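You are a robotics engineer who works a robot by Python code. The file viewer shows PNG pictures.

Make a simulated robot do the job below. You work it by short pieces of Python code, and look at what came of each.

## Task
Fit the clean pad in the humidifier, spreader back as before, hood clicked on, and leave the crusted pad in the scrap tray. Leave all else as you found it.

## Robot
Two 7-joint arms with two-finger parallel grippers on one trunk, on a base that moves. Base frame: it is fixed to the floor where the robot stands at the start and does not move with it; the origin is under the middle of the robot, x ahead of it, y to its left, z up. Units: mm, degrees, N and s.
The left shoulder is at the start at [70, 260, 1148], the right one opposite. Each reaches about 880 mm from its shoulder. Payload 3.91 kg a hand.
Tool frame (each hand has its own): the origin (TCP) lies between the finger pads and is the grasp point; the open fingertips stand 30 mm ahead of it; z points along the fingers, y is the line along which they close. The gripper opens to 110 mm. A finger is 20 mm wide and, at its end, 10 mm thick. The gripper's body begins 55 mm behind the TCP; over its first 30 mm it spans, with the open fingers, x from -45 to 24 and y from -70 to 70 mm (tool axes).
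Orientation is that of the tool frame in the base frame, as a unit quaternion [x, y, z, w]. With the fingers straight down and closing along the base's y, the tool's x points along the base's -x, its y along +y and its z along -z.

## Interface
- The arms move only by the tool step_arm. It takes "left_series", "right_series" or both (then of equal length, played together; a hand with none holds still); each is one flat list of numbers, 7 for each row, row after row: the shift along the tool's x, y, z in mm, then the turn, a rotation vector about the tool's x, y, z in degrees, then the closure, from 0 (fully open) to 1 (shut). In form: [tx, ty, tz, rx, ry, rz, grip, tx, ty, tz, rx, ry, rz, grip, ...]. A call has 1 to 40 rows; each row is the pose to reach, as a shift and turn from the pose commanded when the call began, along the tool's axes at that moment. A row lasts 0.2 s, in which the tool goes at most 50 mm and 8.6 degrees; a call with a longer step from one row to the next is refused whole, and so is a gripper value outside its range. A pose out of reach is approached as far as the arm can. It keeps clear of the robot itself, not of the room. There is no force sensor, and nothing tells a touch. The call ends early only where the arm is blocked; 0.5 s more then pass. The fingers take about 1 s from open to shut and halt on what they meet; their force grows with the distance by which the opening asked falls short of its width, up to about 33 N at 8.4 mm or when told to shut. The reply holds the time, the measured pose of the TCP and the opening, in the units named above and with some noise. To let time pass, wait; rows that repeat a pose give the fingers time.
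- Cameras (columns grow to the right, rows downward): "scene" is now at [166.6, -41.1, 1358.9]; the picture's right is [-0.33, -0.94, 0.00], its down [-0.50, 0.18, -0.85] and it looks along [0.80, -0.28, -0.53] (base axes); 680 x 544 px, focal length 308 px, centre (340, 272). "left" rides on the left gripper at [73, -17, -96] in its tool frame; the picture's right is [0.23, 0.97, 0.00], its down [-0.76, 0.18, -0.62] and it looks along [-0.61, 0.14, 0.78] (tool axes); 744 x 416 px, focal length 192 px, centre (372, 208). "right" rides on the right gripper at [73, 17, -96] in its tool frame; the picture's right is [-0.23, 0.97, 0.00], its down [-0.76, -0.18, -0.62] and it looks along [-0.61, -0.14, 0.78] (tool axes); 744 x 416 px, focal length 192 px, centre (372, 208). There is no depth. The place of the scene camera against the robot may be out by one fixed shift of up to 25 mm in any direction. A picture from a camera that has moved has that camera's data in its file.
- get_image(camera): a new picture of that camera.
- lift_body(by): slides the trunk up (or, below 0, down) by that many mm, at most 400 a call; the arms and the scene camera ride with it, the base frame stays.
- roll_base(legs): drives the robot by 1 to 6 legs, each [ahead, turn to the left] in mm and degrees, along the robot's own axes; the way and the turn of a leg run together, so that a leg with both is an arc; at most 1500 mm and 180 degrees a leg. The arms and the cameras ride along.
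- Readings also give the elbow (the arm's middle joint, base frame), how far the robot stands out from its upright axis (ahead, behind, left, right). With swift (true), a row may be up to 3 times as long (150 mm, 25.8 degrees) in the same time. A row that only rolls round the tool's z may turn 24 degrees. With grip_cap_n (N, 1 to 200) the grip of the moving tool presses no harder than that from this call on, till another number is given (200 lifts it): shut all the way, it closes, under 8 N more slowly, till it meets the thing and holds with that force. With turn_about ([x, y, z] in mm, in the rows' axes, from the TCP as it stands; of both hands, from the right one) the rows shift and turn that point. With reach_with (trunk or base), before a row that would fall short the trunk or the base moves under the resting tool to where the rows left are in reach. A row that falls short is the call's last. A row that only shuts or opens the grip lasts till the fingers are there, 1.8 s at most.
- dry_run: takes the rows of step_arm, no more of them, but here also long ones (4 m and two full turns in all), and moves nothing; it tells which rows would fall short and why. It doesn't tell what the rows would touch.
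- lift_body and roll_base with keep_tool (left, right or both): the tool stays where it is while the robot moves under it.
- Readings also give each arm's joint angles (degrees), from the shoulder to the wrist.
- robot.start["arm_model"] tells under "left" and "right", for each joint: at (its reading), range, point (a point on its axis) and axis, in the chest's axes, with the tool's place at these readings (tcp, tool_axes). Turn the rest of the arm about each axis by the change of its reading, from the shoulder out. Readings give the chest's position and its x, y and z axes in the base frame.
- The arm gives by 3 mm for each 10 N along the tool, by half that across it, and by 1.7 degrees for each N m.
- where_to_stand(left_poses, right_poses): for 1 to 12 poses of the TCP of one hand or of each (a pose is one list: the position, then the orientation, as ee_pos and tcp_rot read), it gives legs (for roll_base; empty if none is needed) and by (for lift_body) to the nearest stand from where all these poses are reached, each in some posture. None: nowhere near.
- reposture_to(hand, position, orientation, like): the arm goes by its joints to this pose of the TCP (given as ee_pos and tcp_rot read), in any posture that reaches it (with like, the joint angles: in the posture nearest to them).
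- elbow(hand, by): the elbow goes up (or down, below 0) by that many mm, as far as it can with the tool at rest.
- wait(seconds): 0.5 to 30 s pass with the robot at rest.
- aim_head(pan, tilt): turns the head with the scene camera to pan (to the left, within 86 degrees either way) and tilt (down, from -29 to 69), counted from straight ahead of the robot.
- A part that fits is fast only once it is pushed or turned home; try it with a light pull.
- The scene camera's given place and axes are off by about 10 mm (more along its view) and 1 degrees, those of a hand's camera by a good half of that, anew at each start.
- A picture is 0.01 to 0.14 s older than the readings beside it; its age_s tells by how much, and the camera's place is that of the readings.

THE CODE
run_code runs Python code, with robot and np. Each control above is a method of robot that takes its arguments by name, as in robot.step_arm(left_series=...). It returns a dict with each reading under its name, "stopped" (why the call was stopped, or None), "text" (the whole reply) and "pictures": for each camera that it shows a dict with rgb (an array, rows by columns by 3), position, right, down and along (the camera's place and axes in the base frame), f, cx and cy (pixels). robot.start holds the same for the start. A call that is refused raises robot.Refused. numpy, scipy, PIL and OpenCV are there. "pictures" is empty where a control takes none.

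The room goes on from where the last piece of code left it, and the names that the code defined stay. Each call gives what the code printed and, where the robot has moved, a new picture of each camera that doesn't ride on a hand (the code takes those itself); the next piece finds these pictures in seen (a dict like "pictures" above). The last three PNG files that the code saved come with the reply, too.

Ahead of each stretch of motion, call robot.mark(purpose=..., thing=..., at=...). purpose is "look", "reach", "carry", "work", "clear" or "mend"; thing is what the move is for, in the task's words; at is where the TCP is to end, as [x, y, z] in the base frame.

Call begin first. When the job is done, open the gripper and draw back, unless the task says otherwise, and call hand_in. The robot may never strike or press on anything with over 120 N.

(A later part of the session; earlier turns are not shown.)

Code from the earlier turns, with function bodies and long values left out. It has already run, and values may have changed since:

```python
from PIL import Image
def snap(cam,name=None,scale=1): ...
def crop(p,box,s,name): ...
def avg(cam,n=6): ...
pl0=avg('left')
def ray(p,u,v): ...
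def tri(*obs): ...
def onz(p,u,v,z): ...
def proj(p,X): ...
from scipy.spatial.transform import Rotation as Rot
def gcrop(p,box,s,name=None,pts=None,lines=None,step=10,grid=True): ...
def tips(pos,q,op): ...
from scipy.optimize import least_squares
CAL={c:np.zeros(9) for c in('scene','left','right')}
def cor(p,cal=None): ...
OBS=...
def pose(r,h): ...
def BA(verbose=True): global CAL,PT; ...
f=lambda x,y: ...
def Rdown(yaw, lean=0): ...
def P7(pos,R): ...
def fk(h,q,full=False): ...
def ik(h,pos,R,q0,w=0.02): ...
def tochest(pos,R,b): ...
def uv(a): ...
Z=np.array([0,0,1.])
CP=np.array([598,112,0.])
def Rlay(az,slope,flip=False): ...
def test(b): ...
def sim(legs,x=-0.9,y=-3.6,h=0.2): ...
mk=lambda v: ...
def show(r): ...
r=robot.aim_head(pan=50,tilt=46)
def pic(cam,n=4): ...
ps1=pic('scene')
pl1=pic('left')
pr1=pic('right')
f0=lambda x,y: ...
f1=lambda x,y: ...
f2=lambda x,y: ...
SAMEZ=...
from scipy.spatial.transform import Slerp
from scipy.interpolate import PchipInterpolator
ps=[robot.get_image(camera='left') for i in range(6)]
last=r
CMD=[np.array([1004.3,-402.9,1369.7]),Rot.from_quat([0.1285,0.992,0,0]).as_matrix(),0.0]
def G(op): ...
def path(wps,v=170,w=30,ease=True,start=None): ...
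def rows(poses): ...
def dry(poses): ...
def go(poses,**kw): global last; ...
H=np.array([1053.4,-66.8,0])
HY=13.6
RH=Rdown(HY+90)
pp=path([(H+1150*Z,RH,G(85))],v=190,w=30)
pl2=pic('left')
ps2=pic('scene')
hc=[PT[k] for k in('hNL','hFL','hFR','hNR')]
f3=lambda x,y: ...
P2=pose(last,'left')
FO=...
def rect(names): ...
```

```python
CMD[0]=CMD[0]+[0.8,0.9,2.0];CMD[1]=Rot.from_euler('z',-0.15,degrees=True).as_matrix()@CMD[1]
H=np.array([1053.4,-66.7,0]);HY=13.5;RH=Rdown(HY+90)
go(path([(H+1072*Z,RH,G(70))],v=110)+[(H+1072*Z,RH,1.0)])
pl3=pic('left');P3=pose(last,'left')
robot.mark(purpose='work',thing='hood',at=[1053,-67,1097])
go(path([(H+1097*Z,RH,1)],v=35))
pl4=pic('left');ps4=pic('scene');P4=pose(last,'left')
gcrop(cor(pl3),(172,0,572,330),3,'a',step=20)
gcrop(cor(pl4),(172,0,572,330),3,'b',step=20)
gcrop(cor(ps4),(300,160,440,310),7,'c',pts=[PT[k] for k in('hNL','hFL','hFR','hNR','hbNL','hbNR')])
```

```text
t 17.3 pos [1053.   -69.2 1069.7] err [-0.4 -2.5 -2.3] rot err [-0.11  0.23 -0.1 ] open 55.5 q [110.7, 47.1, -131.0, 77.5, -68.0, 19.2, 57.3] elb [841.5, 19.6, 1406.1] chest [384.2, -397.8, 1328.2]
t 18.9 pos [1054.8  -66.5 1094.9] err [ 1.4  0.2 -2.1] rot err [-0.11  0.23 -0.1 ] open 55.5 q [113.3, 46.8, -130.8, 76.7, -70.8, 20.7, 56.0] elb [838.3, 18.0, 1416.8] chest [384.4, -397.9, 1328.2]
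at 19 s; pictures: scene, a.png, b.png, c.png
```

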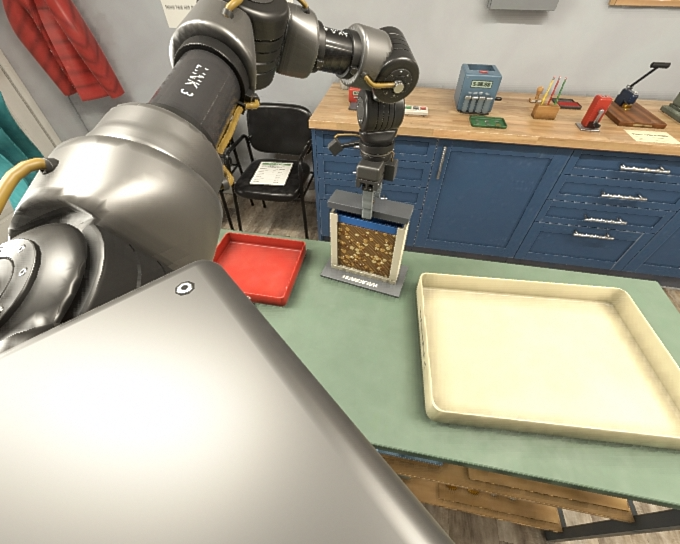

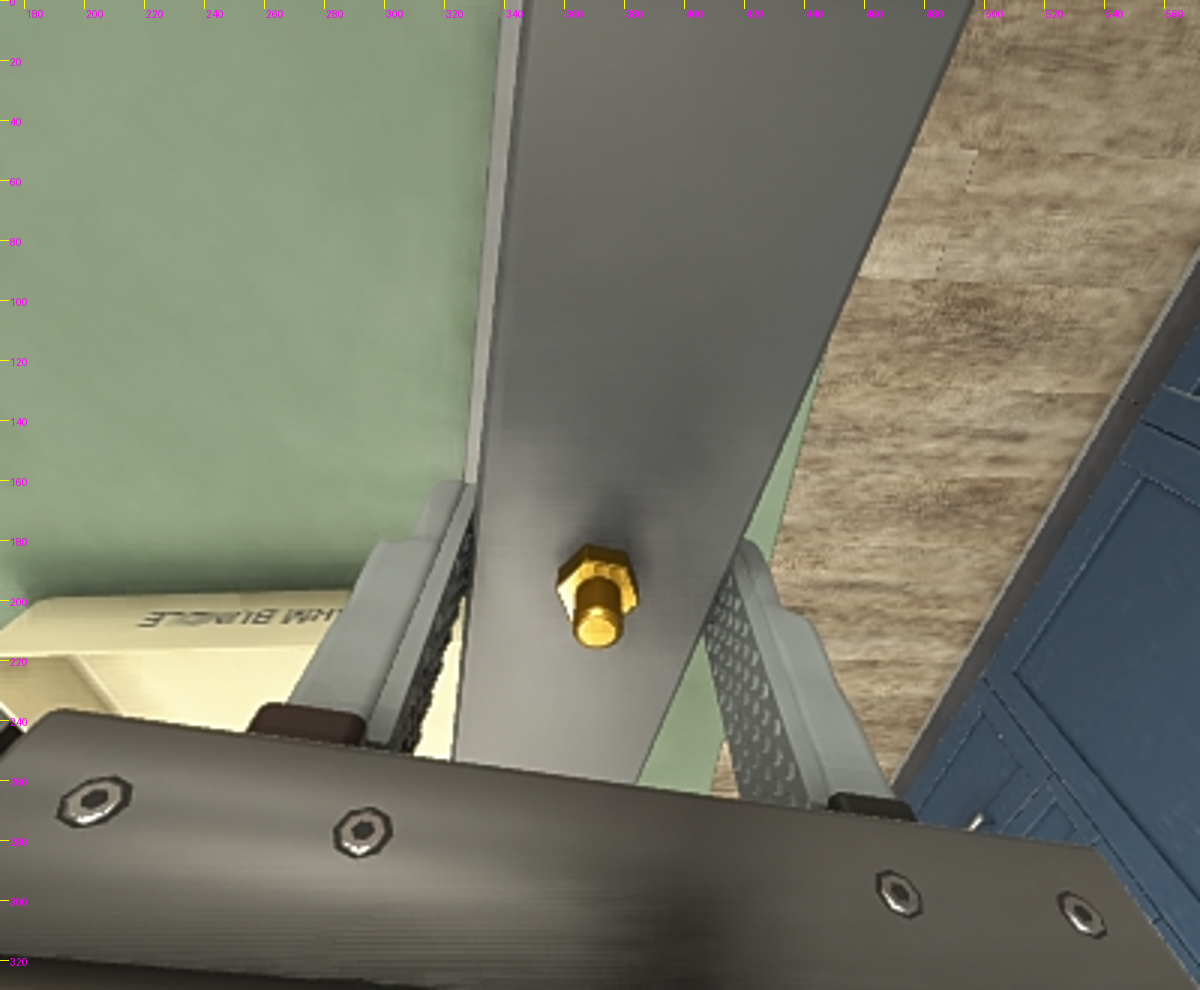

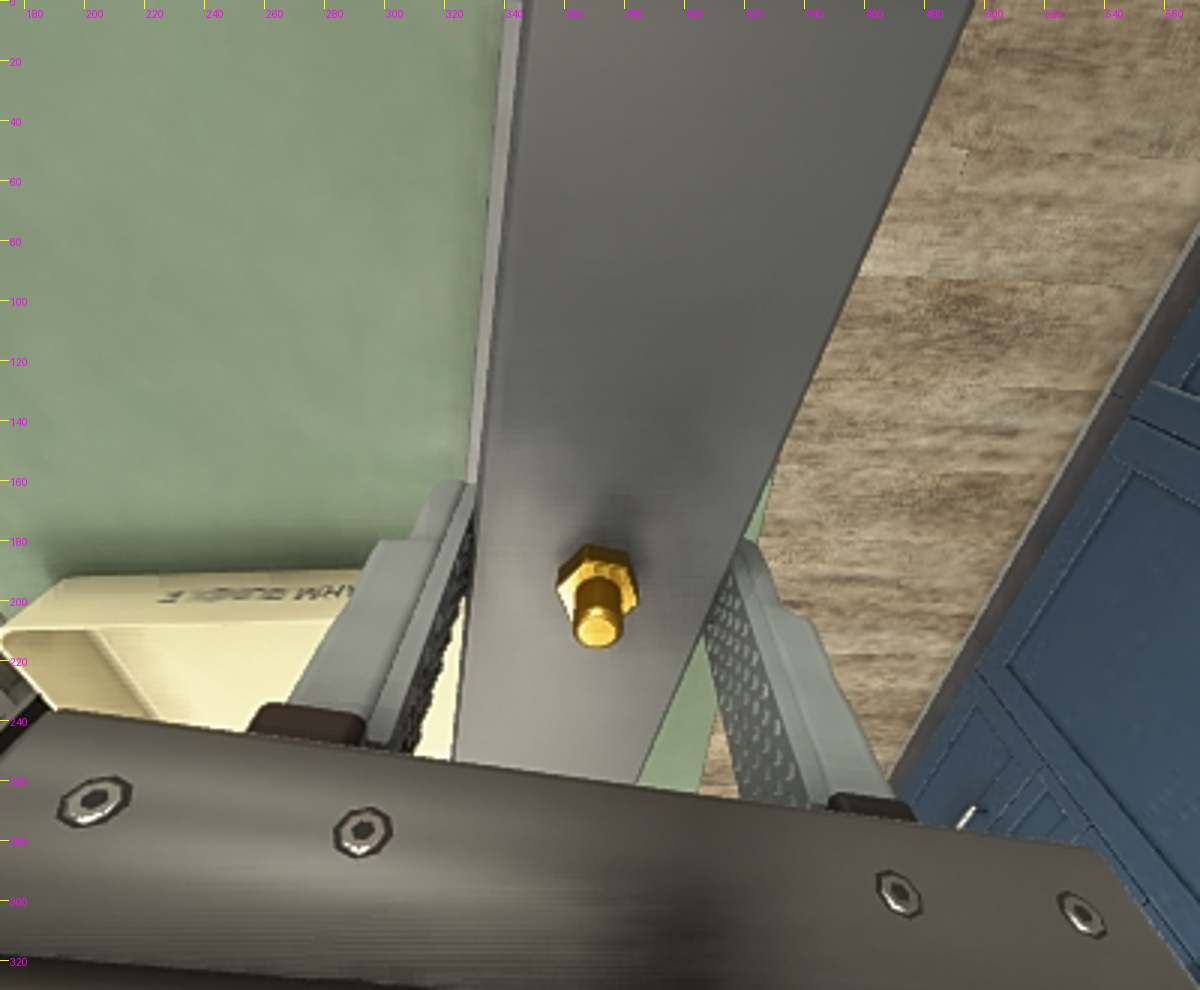

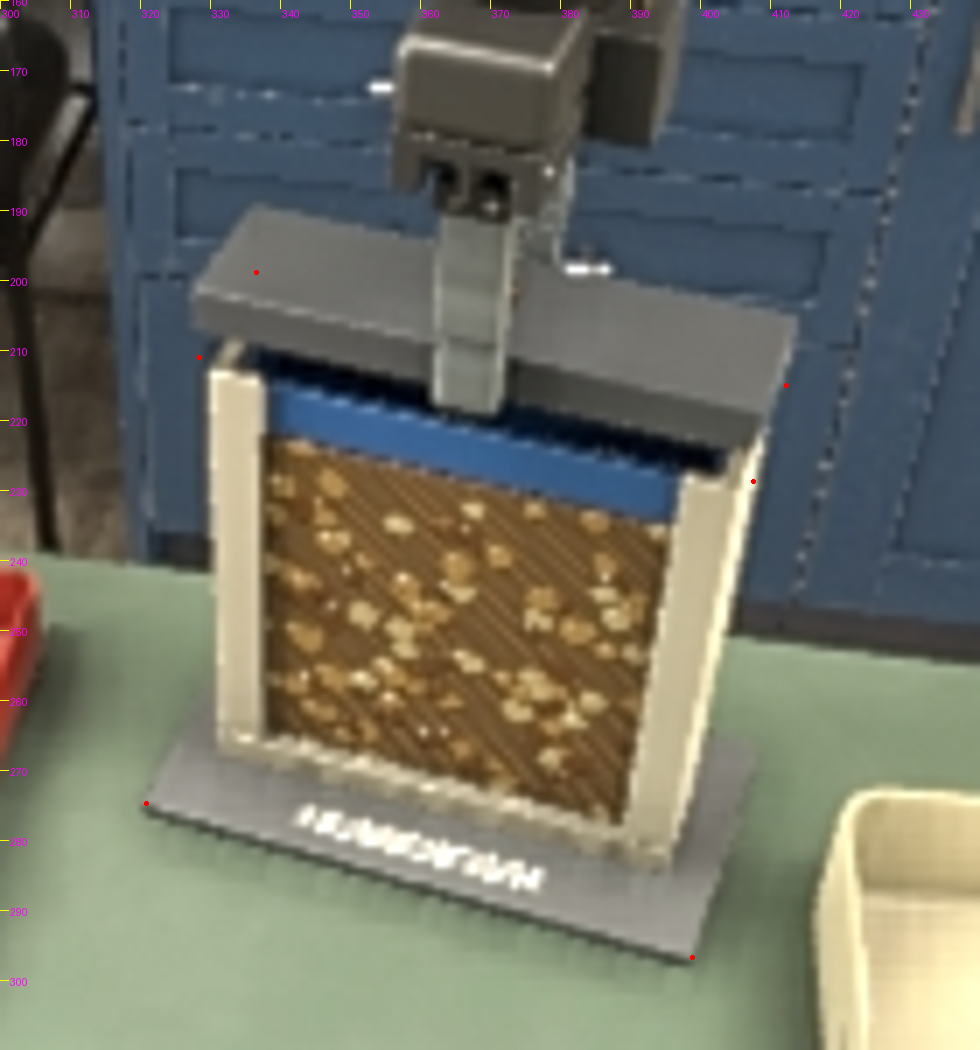

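```python
HP=np.array([795,-168,0.]);SP=np.array([895,-122,0.])
robot.mark(purpose='carry',thing='hood',at=[795,-168,881])
n=uv(HY);l=uv(HY+90)
pp=path([(H-10*n+1112*Z,RH,1),(H-110*n-10*l+1105*Z,RH,1),(HP+15*n+980*Z,RH,1),(HP+900*Z,RH,1)],v=170)
r=robot.dry_run(left_series=rows(pp));print(r['text'])
if 'every row' in r['text']:
    go(pp)
    pl5=pic('left');ps5=pic('scene');P5=pose(last,'left')
    gcrop(cor(pl5),(0,0,744,416),2,'a',step=50)
    gcrop(cor(ps5),(280,170,440,420),5,'b')
```

```text
every row is in reach
t 22.2 pos [ 795.8 -165.2  897.9] err [ 0.8  2.8 -2.1] rot err [-0.04  0.32 -0.1 ] open 55.5 q [82.6, 50.7, -123.4, 126.3, -59.3, -25.7, 98.1] elb [835.0, 38.7, 1277.9] chest [384.4, -398.1, 1328.0]
at 22 s; pictures: scene, a.png, b.png
```

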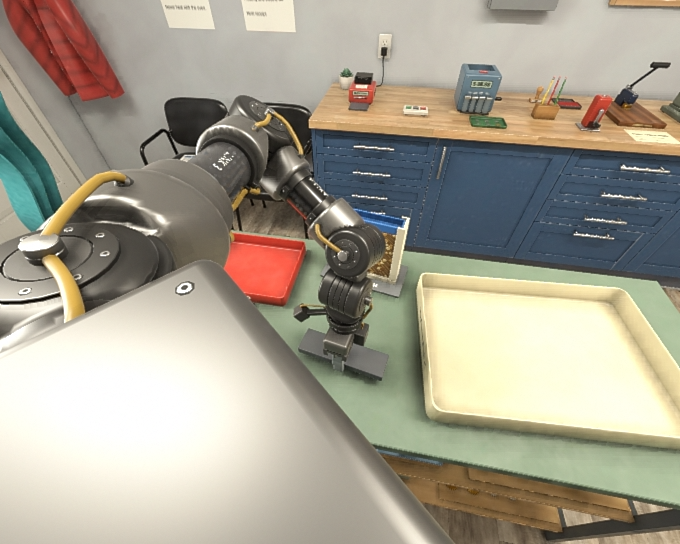

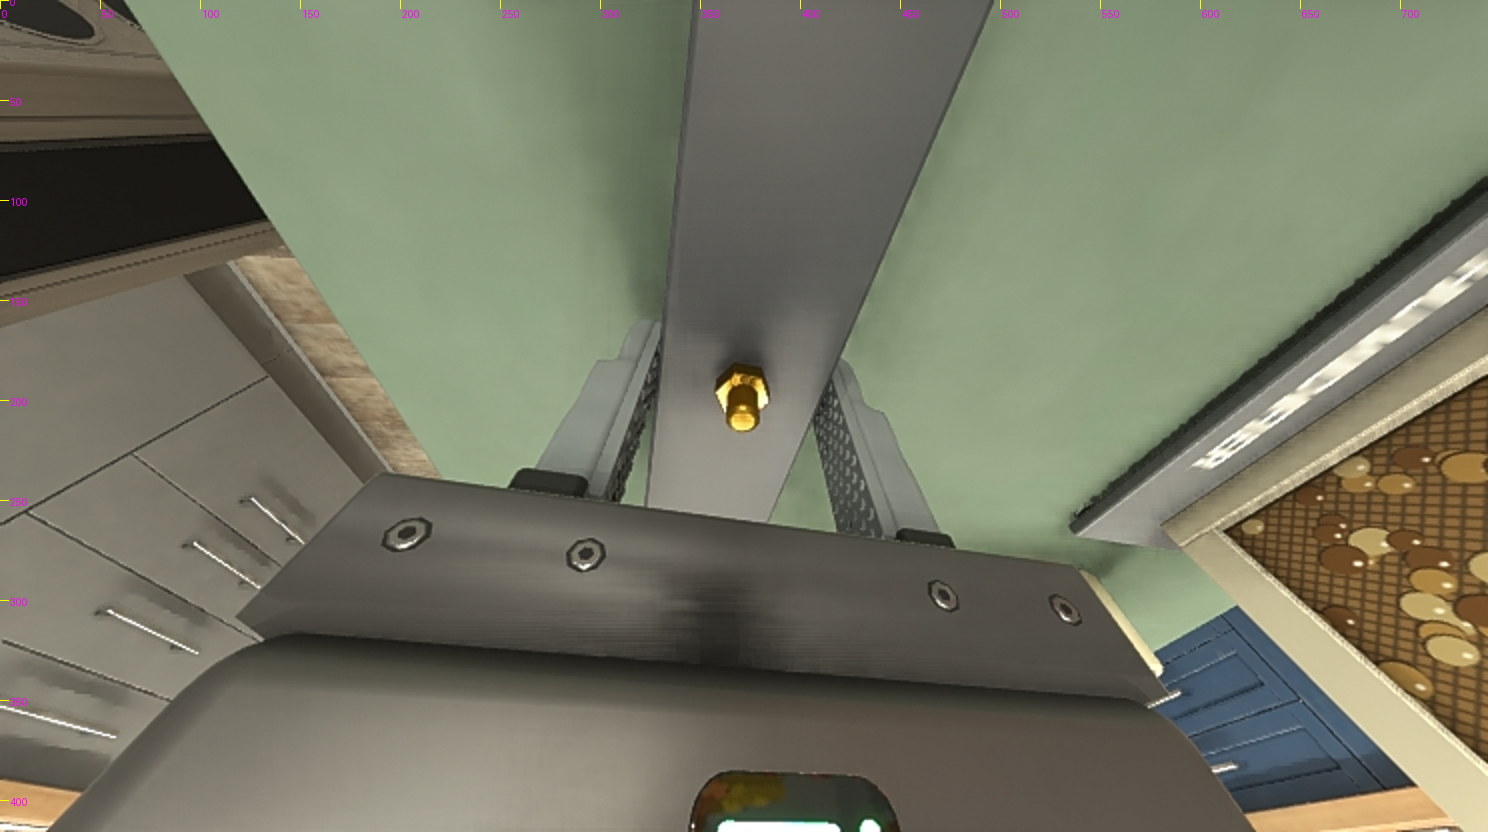

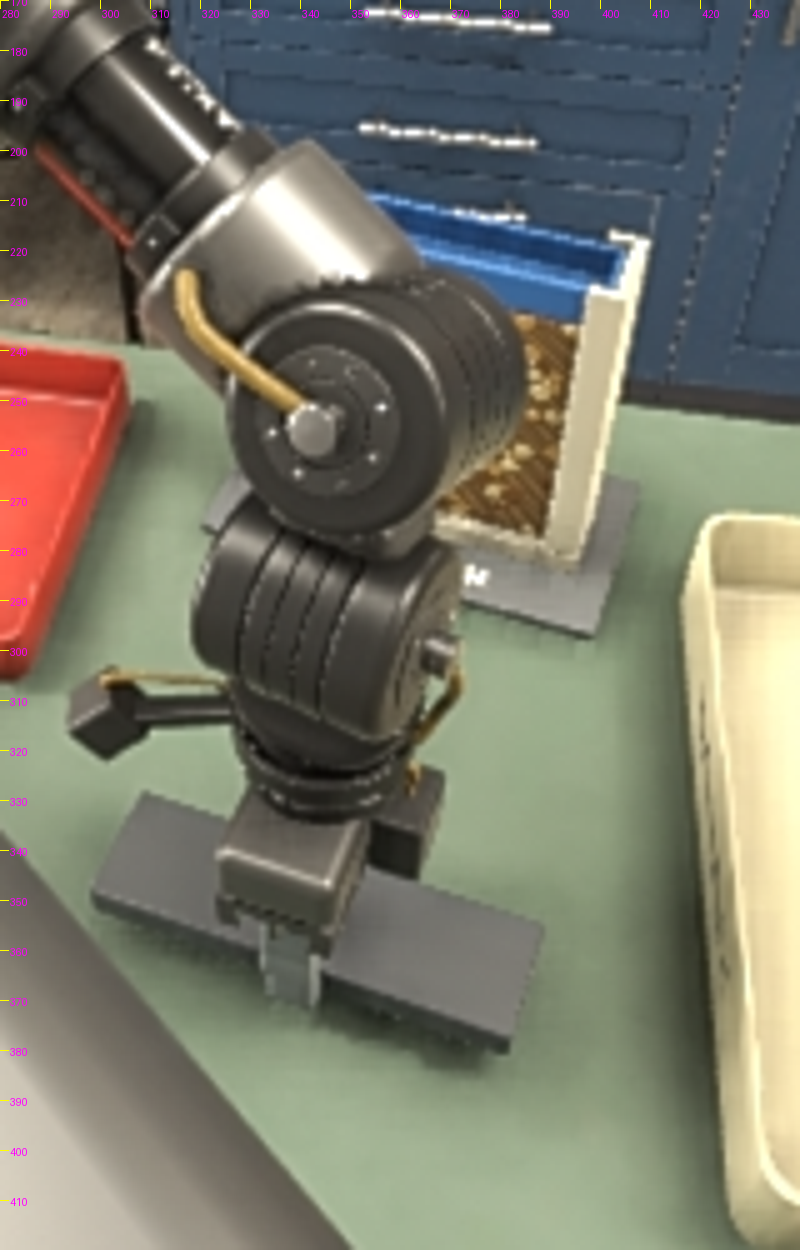

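```python
gcrop(cor(pl5),(520,220,640,300),10,'a',pts=[PT['hbNR'],PT['postNR'],PT['hbFR'],PT['hbNR']-8*Z])
for z in (845,850,855):
    print(z,[ (onz(cor(p),u,v,z)[:2]@uv(24.1)[:2]).round(1) for p,u,v in [(pl5,62.5,0),(pl5,218,237),(pl0,0,125),(pl0,440,0),(pl1,160.5,89.5),(pl1,253,0),(pr1,356,162),(ps1,680,497)]])
```

```text
845 [np.float64(496.6), np.float64(492.9), np.float64(497.3), np.float64(497.9), np.float64(498.6), np.float64(489.2), np.float64(497.3), np.float64(513.4)]
850 [np.float64(502.1), np.float64(498.6), np.float64(497.8), np.float64(498.4), np.float64(500.2), np.float64(490.8), np.float64(496.3), np.float64(511.9)]
855 [np.float64(507.7), np.float64(504.3), np.float64(498.3), np.float64(498.9), np.float64(501.7), np.float64(492.5), np.float64(495.1), np.float64(510.6)]
at 22 s; pictures: a.png
```

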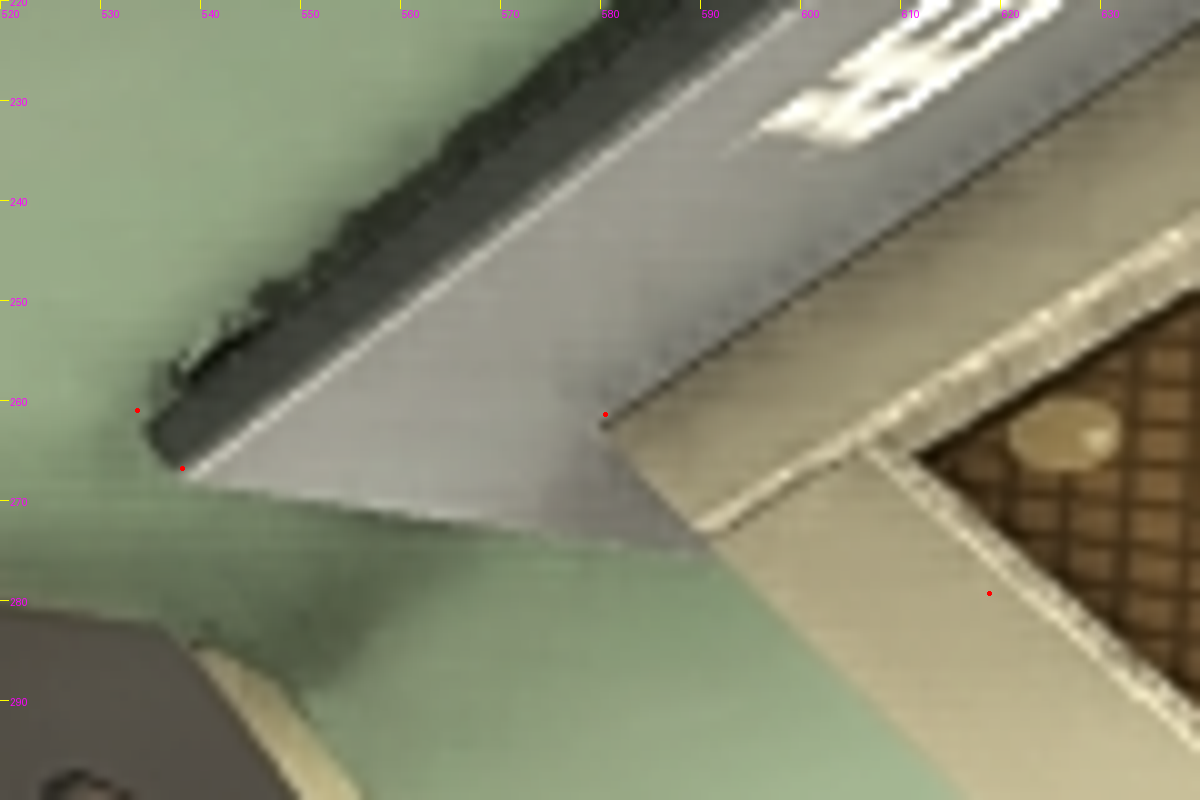

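```python
go(path([(HP+882*Z,RH,1)],v=35))
pl6=pic('left');P6=pose(last,'left')
robot.mark(purpose='clear',thing='hood',at=[795,-168,960])
go([(HP+882*Z,RH,G(76))])
pl7=pic('left');P7_=pose(last,'left')
robot.mark(purpose='reach',thing='spreader',at=[1053,-67,1065])
pp=path([(HP+945*Z,RH,G(76)),(H-130*n-15*l+1125*Z,RH,G(72)),(H+1150*Z,RH,G(70))],v=190)
r=robot.dry_run(left_series=rows(pp));print(r['text'])
if 'every row' in r['text']:
    go(pp)
pl8=pic('left');ps8=pic('scene');P8=pose(last,'left')
a=Image.new('RGB',(1600,660));a.paste(gcrop(pl6,(172,0,572,330),2),(0,0));a.paste(gcrop(pl7,(172,0,572,330),2),(800,0));a.save('c.png')
gcrop(cor(pl8),(290,0,470,240),6,'a',step=20)
gcrop(cor(ps8),(280,170,440,420),5,'b')
```

```text
t 23.6 pos [ 796.6 -168.1  881.3] err [ 1.6 -0.1 -0.7] rot err [-0.04  0.32 -0.1 ] open 55.5 q [80.1, 49.9, -123.3, 124.0, -57.6, -26.9, 96.3] elb [834.9, 32.2, 1267.6] chest [384.5, -397.8, 1328.0]
t 24.4 pos [ 795.8 -167.9  881. ] err [ 0.8  0.1 -1. ] rot err [-0.04  0.32 -0.1 ] open 75.4 q [80.0, 50.0, -123.3, 124.0, -57.5, -27.0, 96.2] elb [834.2, 31.5, 1266.9] chest [384.4, -397.9, 1328.0]
every row is in reach
t 27.9 pos [1054.6  -64.6 1147.8] err [ 1.2  2.1 -2.2] rot err [-0.2   0.3  -0.26] open 70.4 q [118.3, 46.1, -129.6, 75.3, -77.4, 23.4, 53.2] elb [829.7, 17.6, 1443.7] chest [383.9, -398.0, 1328.4]
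at 28 s; pictures: scene, c.png, a.png, b.png
```

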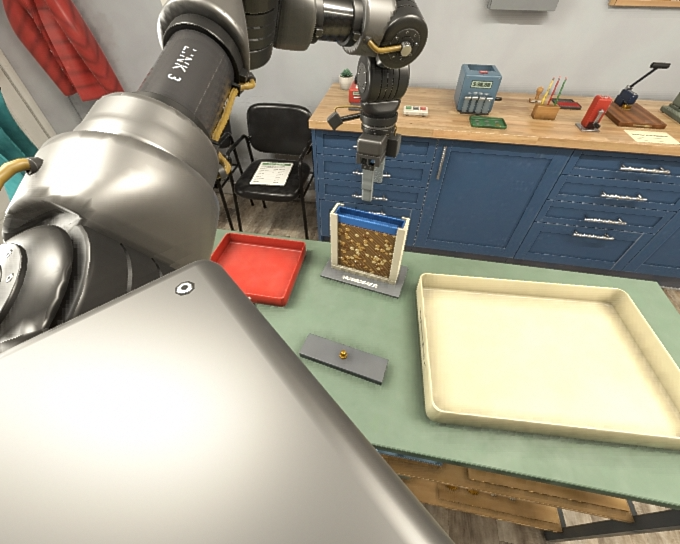

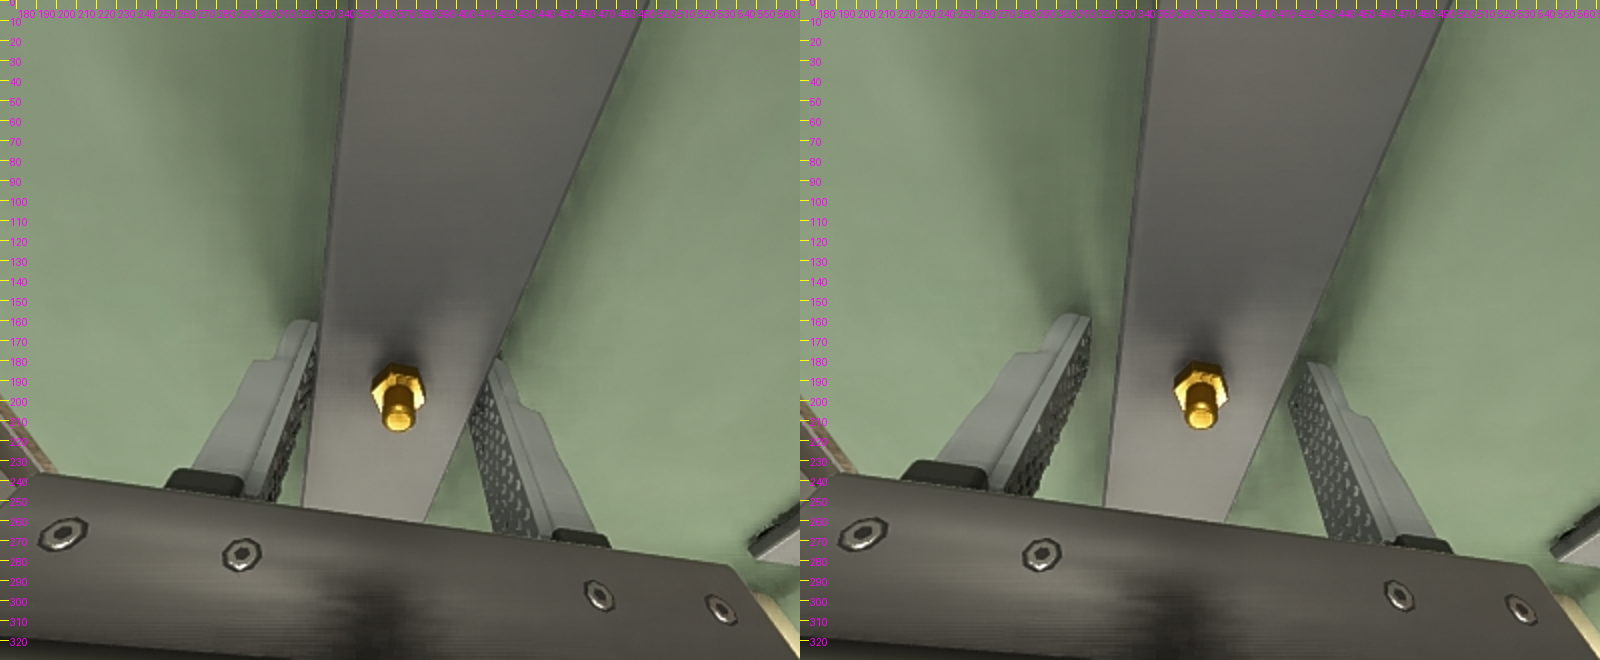

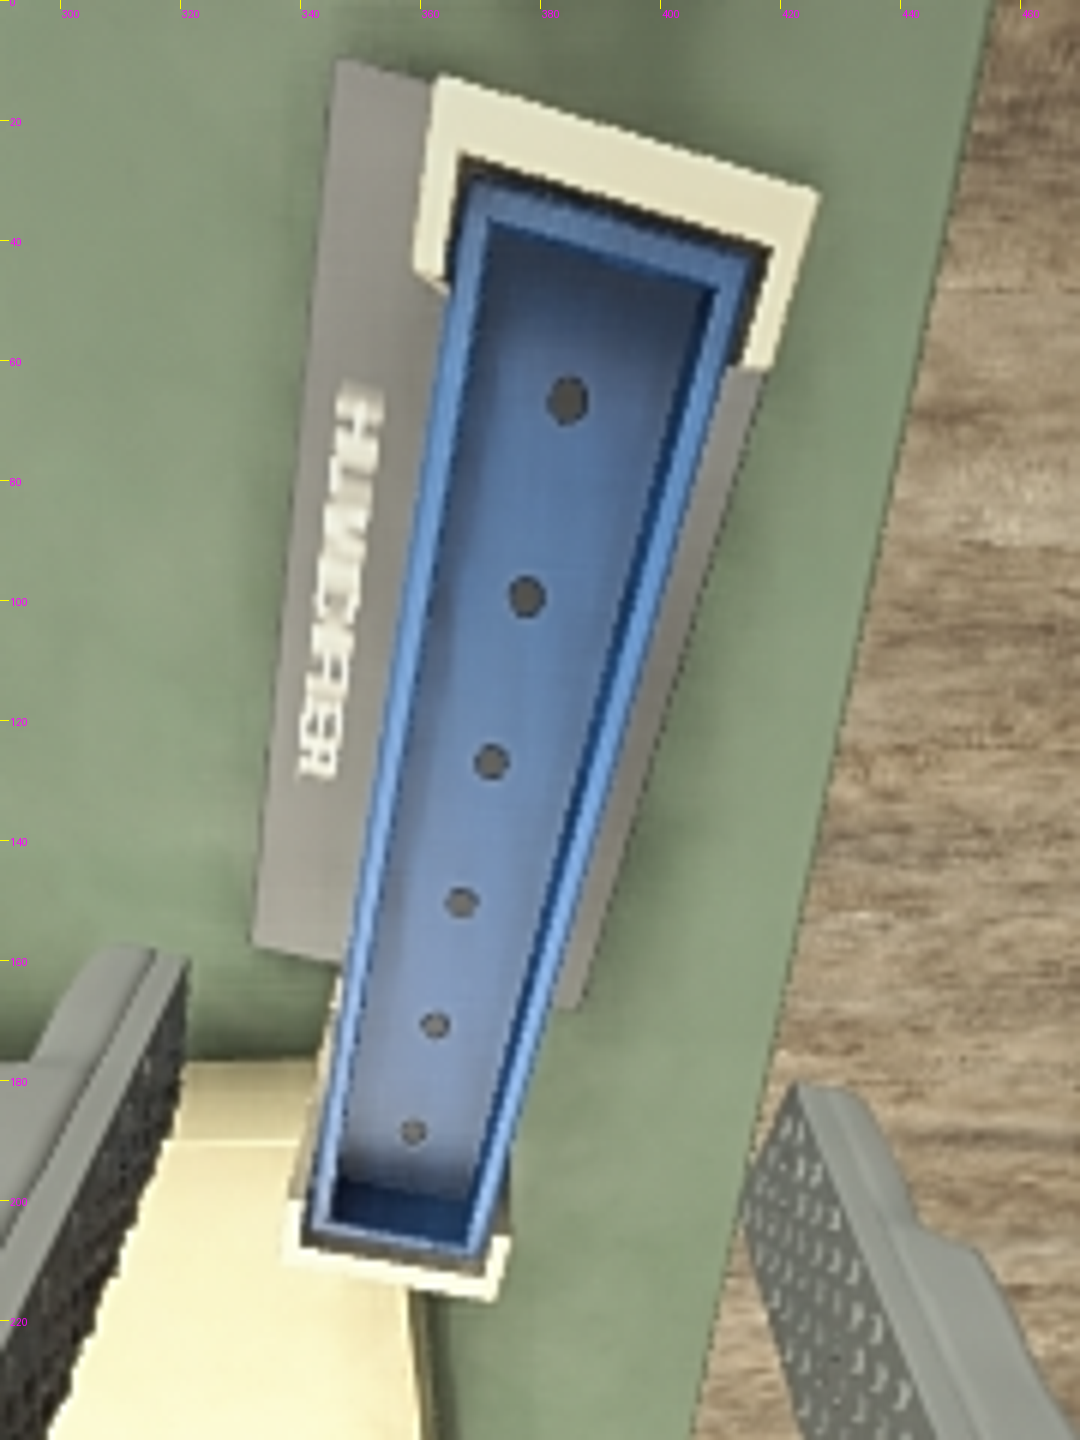

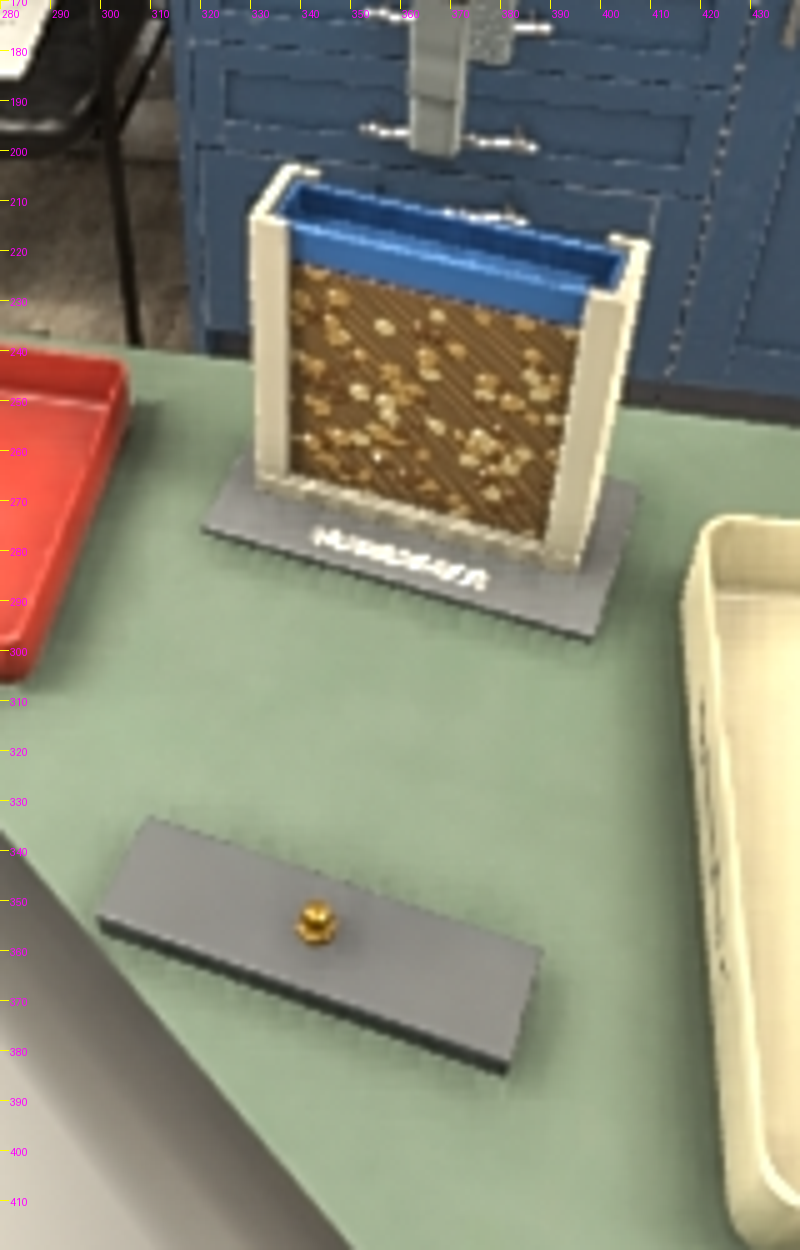

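```python
f8=lambda x,y:(pl8,290+x/6,y/6)
fs=lambda x,y:(ps8,280+x/5,170+y/5)
OBS['oNL']=[f8(438,74),fs(249,214)];OBS['oFL']=[f8(821,193),fs(293,163)];OBS['oNR']=[f8(281,1262),fs(617,295)];OBS['oFR']=[f8(494,1301),fs(651,239)]
OBS['hbNL']+=[f8(336,58)];OBS['hbNR']+=[f8(252,945),(pl5,538.5,268)];OBS['hbFR']+=[f8(578,1008)];OBS['postNR']+=[(pl5,580,262.5)]
SAMEZ.append((['oNL','oFL','oNR','oFR'],.3))
BA(False)
rect(['hNL','hFL','hFR','hNR']);rect(['hbNL','hbFL','hbFR','hbNR']);c=rect(['oNL','oFL','oFR','oNR'])
def loc(X): X=np.array(X)-H; return np.array([X@n,X@l,X[2]]).round(1)
c8=cor(pl8)
for k,(x,y) in dict(oNL=(438,74),oFL=(821,193),oNR=(281,1262),oFR=(494,1301),iNL=(459,153),iFL=(773,248),iNR=(299,1246),iFR=(484,1275),flNL=(413,270),flFL=(772,370)).items(): print(k,loc(onz(c8,*f8(x,y)[1:],c[2])))
for dz in(0,-3,-6):
  print(dz,[loc(onz(c8,*f8(x,y)[1:],c[2]+dz)) for (x,y) in [(470,177),(756,262),(311,1231),(480,1260)]])
def W(a,b,z): return H+a*n+b*l+z*Z
gcrop(cor(ps8),(320,190,420,260),14,'a',lines=[(W(-18,-90,z),W(-18,90,z)) for z in(1050,1020)])
```

```text
{'scene': array([ -3.59,   1.27,  11.96,  -0.48,   0.54,   0.69,  -7.34,  -8.99,
       -13.03]), 'left': array([ 1.16, -2.09,  2.81, -0.37, -0.1 ,  0.47,  0.  ,  0.  ,  0.  ]), 'right': array([-4.32, -4.28, -0.26, -0.  ,  0.07, -0.19,  0.  ,  0.  ,  0.  ])} [-0.48  1.02 -1.27 -0.53] 59.185791239720835
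hNL c [1053.3  -66.6 1058.1] len 190.0 wid 54.4 yaw 13.52 14.2
hbNL c [1053.   -65.7  861.1] len 223.1 wid 117.2 yaw 13.6 14.0
oNL c [1051.5  -63.3 1052.7] len 180.6 wid 46.4 yaw 13.8 12.3
oNL [ -24.8   94.  1052.7]
oFL [  21.8   94.1 1052.7]
oNR [ -23.8  -85.7 1052.7]
oFR [  22.3  -86.6 1052.7]
iNL [ -21.2   88.1 1052.7]
iFL [  18.    88.1 1052.7]
iNR [ -20.6  -80.6 1052.7]
iFR [  18.6  -79.9 1052.7]
flNL [ -24.6   76.6 1052.7]
flFL [  22.2   76.9 1052.7]
0 [array([ -19.5,   86.3, 1052.7]), array([  16.4,   86.6, 1052.7]), array([ -18.6,  -76.2, 1052.7]), array([  16.9,  -76. , 1052.7])]
-3 [array([ -19.6,   86.6, 1049.7]), array([  16.9,   86.7, 1049.7]), array([ -18.6,  -78.5, 1049.7]), array([  17.3,  -78.5, 1049.7])]
-6 [array([ -19.7,   86.8, 1046.7]), array([  17.4,   86.9, 1046.7]), array([ -18.8,  -80.9, 1046.7]), array([  17.9,  -80.9, 1046.7])]
at 28 s; pictures: a.png
```

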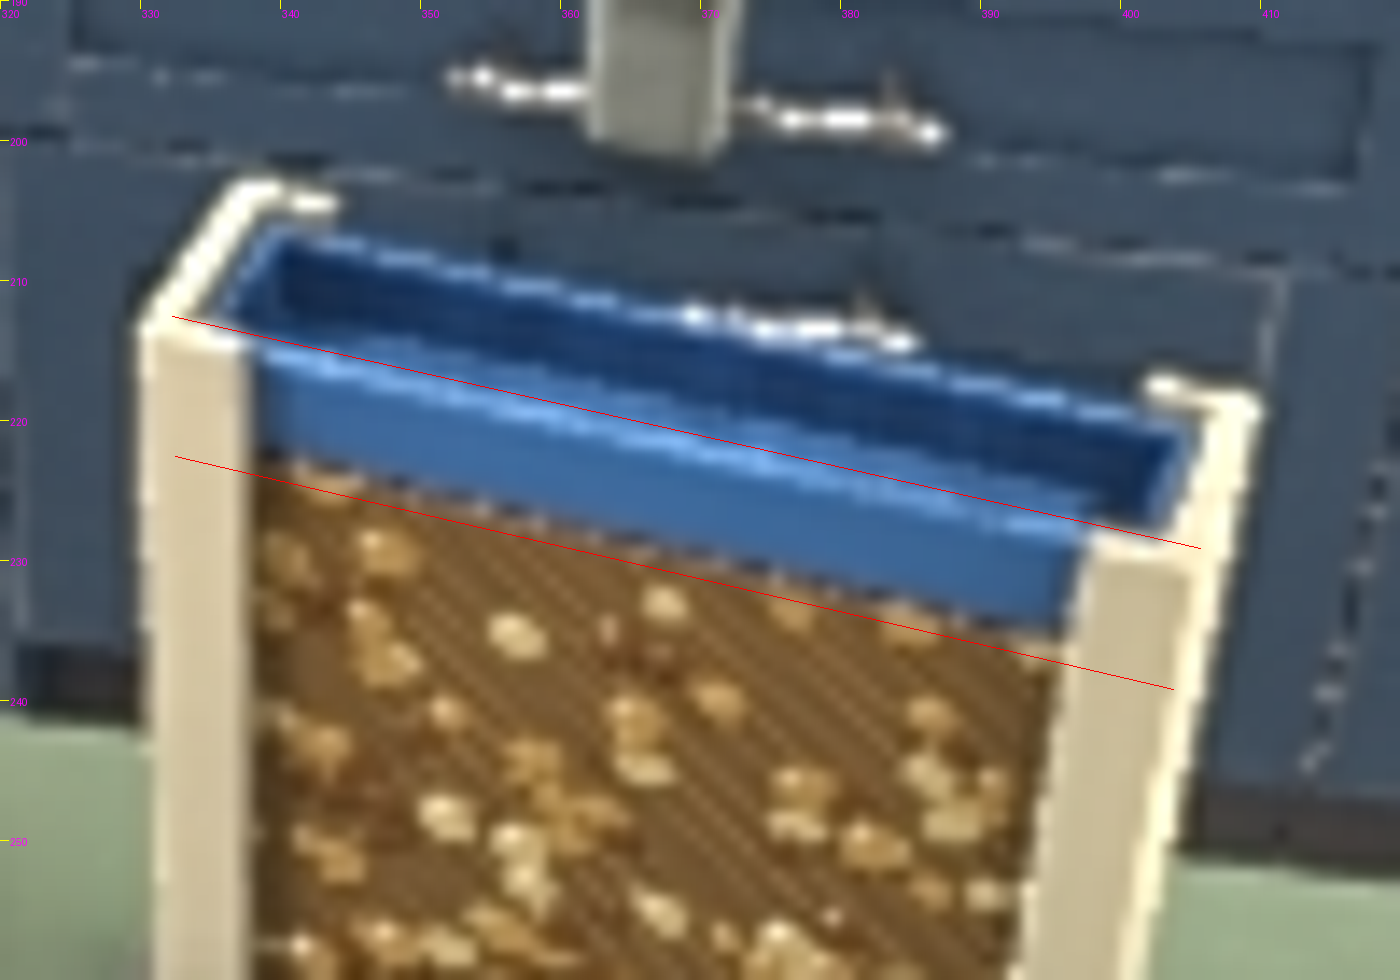

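```python
fs=lambda x,y:(ps8,320+x/14,190+y/14)
OBS['oNL']=[f8(438,74),fs(138,328)];OBS['oFL']=[f8(821,193),fs(243,177)];OBS['oNR']=[f8(281,1262),fs(1193,568)];OBS['oFR']=[f8(494,1301),fs(1264,398)]
for k,(x,y) in dict(iNL=(459,153),iFL=(773,248),iNR=(299,1246),iFR=(484,1275)).items(): OBS[k]=[f8(x,y)]
GRP={'h':('h','h','h'),'hb':('hb','hb','hb'),'o':('o','o','o'),'i':('i','i','o'),'post':('o','o','hb')}
HM=dict(cx=1053.3,cy=-66.5,yaw=13.5,hn=27.3,hl=95,hz=1058,hbn=58.5,hbl=112,hbz=861,on=23.5,ol=92,oz=1052,inn=20,il=87)
def hpt(name,m):
    for g in ('hb','post','h','o','i'):
        if name.startswith(g) and name[len(g):] in('NL','NR','FL','FR'):
            a,b,c=GRP[g];s=name[len(g):]
            an=m['inn'] if a=='i' else m[a+'n']
            return np.array([m['cx'],m['cy'],0])+uv(m['yaw'])*an*(1 if s[0]=='F' else -1)+uv(m['yaw']+90)*m[b+'l']*(1 if s[1]=='L' else -1)+Z*m[c+'z']
    return None
DP={}
def cor2(p,cal=None,d=None):
    q=cor(p,cal); d=DP.get(id(p),np.zeros(6)) if d is None else d
    R=Rot.from_rotvec(d[3:],degrees=True).as_matrix()
    q.update(position=q['position']+d[:3],right=R@q['right'],down=R@q['down'],along=R@q['along']);return q
def BA2(verbose=False):
    global CAL,PT,HM,DP
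    names=[k for k in OBS if hpt(k,HM) is None];hn=[k for k in OBS if k not in names];hk=list(HM)
    pics={id(p):p for k in OBS for p,u,v in OBS[k]};ids=list(pics)
    x0=np.concatenate([CAL['scene'],CAL['left'][:6],CAL['right'][:6],np.zeros(4),[HM[k] for k in hk]]+[DP.get(i,np.zeros(6)) for i in ids]+[PT[k] if k in PT else tri(*[(cor(p),u,v) for p,u,v in OBS[k]])[0] for k in names])
    a=25+len(hk);b=a+6*len(ids)
    def un(x):
        cal={'scene':x[:9],'left':np.r_[x[9:15],0,0,0],'right':np.r_[x[15:21],0,0,0]}
        m=dict(zip(hk,x[25:a]));P={k:x[b+3*i:b+3+3*i] for i,k in enumerate(names)};P.update({k:hpt(k,m) for k in hn})
        return cal,x[21:25],m,{k:x[a+6*i:a+6+6*i] for i,k in enumerate(ids)},P
    def res(x,show=False):
        cal,g,m,dp,P=un(x);r=[];C={i:cor2(pics[i],cal,dp[i]) for i in ids};C0={}
        for k in OBS:
            e=[(proj(C[id(p)],P[k])-[u,v]) for p,u,v in OBS[k]]
            if show: print(k,P[k].round(1),np.round(e,1).tolist())
            r+=list(np.ravel(e)/0.45)
        for p,(o,R),sx,sy,ou,op,u,v in FO:
            X=o+R@[sx*(10+g[0]),sy*(op/2+g[1]+ou*(10+g[3])),30+g[2]]
            if id(p) not in C0: C0[id(p)]=cor(p,cal)
            r+=list((proj(C0[id(p)],X)-[u,v])/0.9)
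        for ns,s in SAMEZ:
            z=np.array([P[k][2] for k in ns]); r+=list((z-z.mean())/s)
        r+=list(x[:9]/[6,6,10,.7,.7,.7,13,13,13])+list(x[9:15]/[3,3,5,.5,.5,.5])+list(x[15:21]/[3,3,5,.5,.5,.5])+list(g/[1.5,.7,1.5,2])
        for i in ids: r+=list(dp[i]/[1,1,.8,.1,.1,.15])
        return np.array(r)
    s=least_squares(res,x0,loss='soft_l1',max_nfev=25)
    CAL,g,HM,DP,PT=un(s.x)
    if verbose: res(s.x,True)
    print({k:v.round(2) for k,v in CAL.items()},g.round(2),s.cost);print({k:round(float(v),2) for k,v in HM.items()})
    for i in ids: print([k for k,v in globals().items() if v is pics[i]][:1],DP[i].round(2))
BA2(True)
```

```text
sNL [503.  196.  855.9] [[-0.3, -0.1], [-0.3, -0.1]]
sNR [590.9 -17.1 855.6] [[0.2, -0.0], [-0.1, -0.1], [0.4, 0.2]]
sFL [603.6 238.5 855.7] [[0.1, -0.0], [0.1, -0.0]]
sFR [692.1  25.8 855.7] [[-0.2, -0.4], [-0.2, -0.3]]
pNL [ 548.4  181.9 1006.1] [[-0.2, -0.2], [-0.1, -0.1]]
pNR [ 612.9   25.2 1006.2] [[0.1, 0.2], [-0.0, -0.1], [0.1, 0.3]]
pFL [ 581.2  196.3 1006.5] [[0.2, 0.0], [0.2, 0.0]]
pFR [ 646.2   39.1 1007. ] [[0.2, 0.2], [0.1, 0.4], [-0.1, -0.3]]
pbNR [613.8  25.7 858.6] [[-0.0, 0.2], [-0.1, 0.1]]
pbNL [548.1 181.8 859.8] [[0.9, 0.3], [0.8, 0.2]]
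tFL [929.7 353.  888.1] [[0.1, -0.9], [1.0, -0.1], [-0.1, -0.3]]
tFR [1027.9  124.7  888. ] [[-0.1, -0.2], [-0.0, -0.1]]
tNR [834.1  41.5 888.3] [[-0.5, 1.4], [-0.3, -0.1], [-0.1, 0.8]]
tNL [736.3 267.3 887.9] [[-0.1, 0.1], [0.1, -0.0]]
hbNL [968.8  27.9 860.3] [[0.1, 0.1], [-0.3, 0.6], [0.6, -0.2], [0.5, -0.3], [-0.1, 0.1], [-0.1, -0.5]]
hbFL [1083.6   55.7  860.3] [[-0.2, -0.8], [-0.5, 0.0]]
cNL [ 778.6 -374.2  916.1] [[0.9, -0.9], [0.2, -0.3], [0.2, 0.1]]
hbNR [1021.2 -188.5  860.3] [[-0.5, 0.2], [0.0, -0.2], [0.0, 0.3], [-0.1, 0.8], [-0.0, -0.0], [0.5, 0.1]]
hbFR [1136.  -160.7  860.3] [[-0.2, -0.9], [0.3, 0.0], [0.1, 0.5]]
hNL [1003.4   19.8 1057.1] [[-0.9, -0.4], [0.2, -0.1], [0.5, -0.3], [0.3, -0.5]]
hFL [1056.5   32.7 1057.1] [[-0.1, -0.1], [0.2, 0.4], [-1.1, 0.8], [-0.6, 0.1]]
hFR [1101.4 -152.6 1057.1] [[-0.4, 0.3], [-0.1, 0.1], [-0.4, 0.2], [0.3, 0.0]]
hNR [1048.3 -165.5 1057.1] [[-0.6, 0.2], [-0.3, -0.2], [0.2, -0.0], [0.0, 0.1]]
hNRb [1048.8 -165.5 1042. ] [[0.3, -0.4], [-0.5, 0.5], [0.1, 0.3]]
postNR [1051.1 -161.6  860.3] [[0.2, 0.7], [-0.2, 0.5], [-0.5, -0.7], [-0.7, -0.2]]
postNL [1007.7   17.7  860.3] [[0.2, 1.1], [0.5, 0.0], [-2.5, -0.3]]
bench1 [ 984.1 -979.4  846.8] [[0.6, -0.1], [0.2, -0.3], [0.3, 0.7]]
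bench2 [1486.3 -755.4  846.9] [[0.1, 0.1], [0.2, 0.5], [-0.1, -0.5]]
oNL [1007.7   17.7 1049.2] [[0.2, 0.1], [0.2, -0.1]]
oFL [1053.7   28.8 1049.2] [[-0.3, -0.1], [-0.3, 0.2]]
oNR [1051.1 -161.6 1049.2] [[-0.3, 0.3], [0.5, -0.1]]
oFR [1097.1 -150.4 1049.2] [[0.0, -0.2], [-0.2, 0.2]]
iNL [1012.7   12.6 1049.2] [[0.1, 0.1]]
iFL [1051.6   22.1 1049.2] [[0.1, -0.0]]
iNR [1053.2 -154.9 1049.2] [[0.0, -0.1]]
iFR [1092.2 -145.4 1049.2] [[0.0, 0.3]]
{'scene': array([ -3.34,   0.89,  13.54,  -0.67,   0.58,   0.69,  -8.27,  -7.9 ,
       -11.21]), 'left': array([ 1.36, -1.61,  3.08, -0.18, -0.2 ,  0.45,  0.  ,  0.  ,  0.  ]), 'right': array([-3.97, -3.99,  0.06,  0.17, -0.05, -0.29,  0.  ,  0.  ,  0.  ])} [-0.49  0.95 -1.14 -0.55] 77.6435924157381
{'cx': 1052.43, 'cy': -66.38, 'yaw': 13.61, 'hn': 27.32, 'hl': 95.33, 'hz': 1057.08, 'hbn': 59.05, 'hbl': 111.34, 'hbz': 860.32, 'on': 23.65, 'ol': 92.22, 'oz': 1049.17, 'inn': 20.05, 'il': 86.17}
['ps0'] [-0.47 -0.18  0.14 -0.09 -0.03  0.01]
['pl0'] [-0.11  0.28  0.04  0.09 -0.   -0.1 ]
['p'] [ 0.53  0.81  0.26  0.01 -0.01  0.03]
['ps1'] [ 0.16  0.15 -0.38 -0.03  0.01 -0.08]
['pl1'] [-0.03 -0.   -0.04  0.03  0.04  0.03]
['pl2'] [-1.    0.56  0.2  -0.06  0.03  0.06]
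['pl8'] [ 0.68 -1.59  0.86 -0.03 -0.01 -0.04]
['pl5'] [-0.24 -0.2  -0.81 -0.    0.07 -0.03]
['pr1'] [ 0.42  0.08 -0.07 -0.   -0.01  0.06]
['ps8'] [-0.07 -0.42 -0.19 -0.05  0.04 -0.06]
at 28 s; pictures: none, as the robot has not moved
```

```python
CMD[0]=CMD[0]+[1.0,0.5,-1.8];CMD[1]=Rot.from_rotvec([-0.1,0.25,-0.15],degrees=True).as_matrix()@CMD[1]
H=np.array([1052.4,-66.4,0]);HY=13.6;RH=Rdown(HY+90);n=uv(HY);l=uv(HY+90)
HP=np.array([796,-167.5,0])
go(path([(H+1055*Z,RH,G(56))],v=110)+[(H+1055*Z,RH,1.0)],grip_cap_n=16)
pl9=pic('left');ps9=pic('scene');P9=pose(last,'left')
gcrop(cor(pl9),(222,0,522,270),4,'a',step=20)
gcrop(cor(ps9),(310,170,430,300),8,'b')
```

```text
t 30.8 pos [1053.6  -67.7 1054.7] err [ 1.2 -1.3 -0.3] rot err [ 0.02 -0.16  0.37] open 37.7 q [108.3, 47.5, -129.7, 77.1, -67.0, 17.4, 57.6] elb [845.6, 22.1, 1392.0] chest [384.2, -396.8, 1328.2]
at 31 s; pictures: scene, a.png, b.png
```

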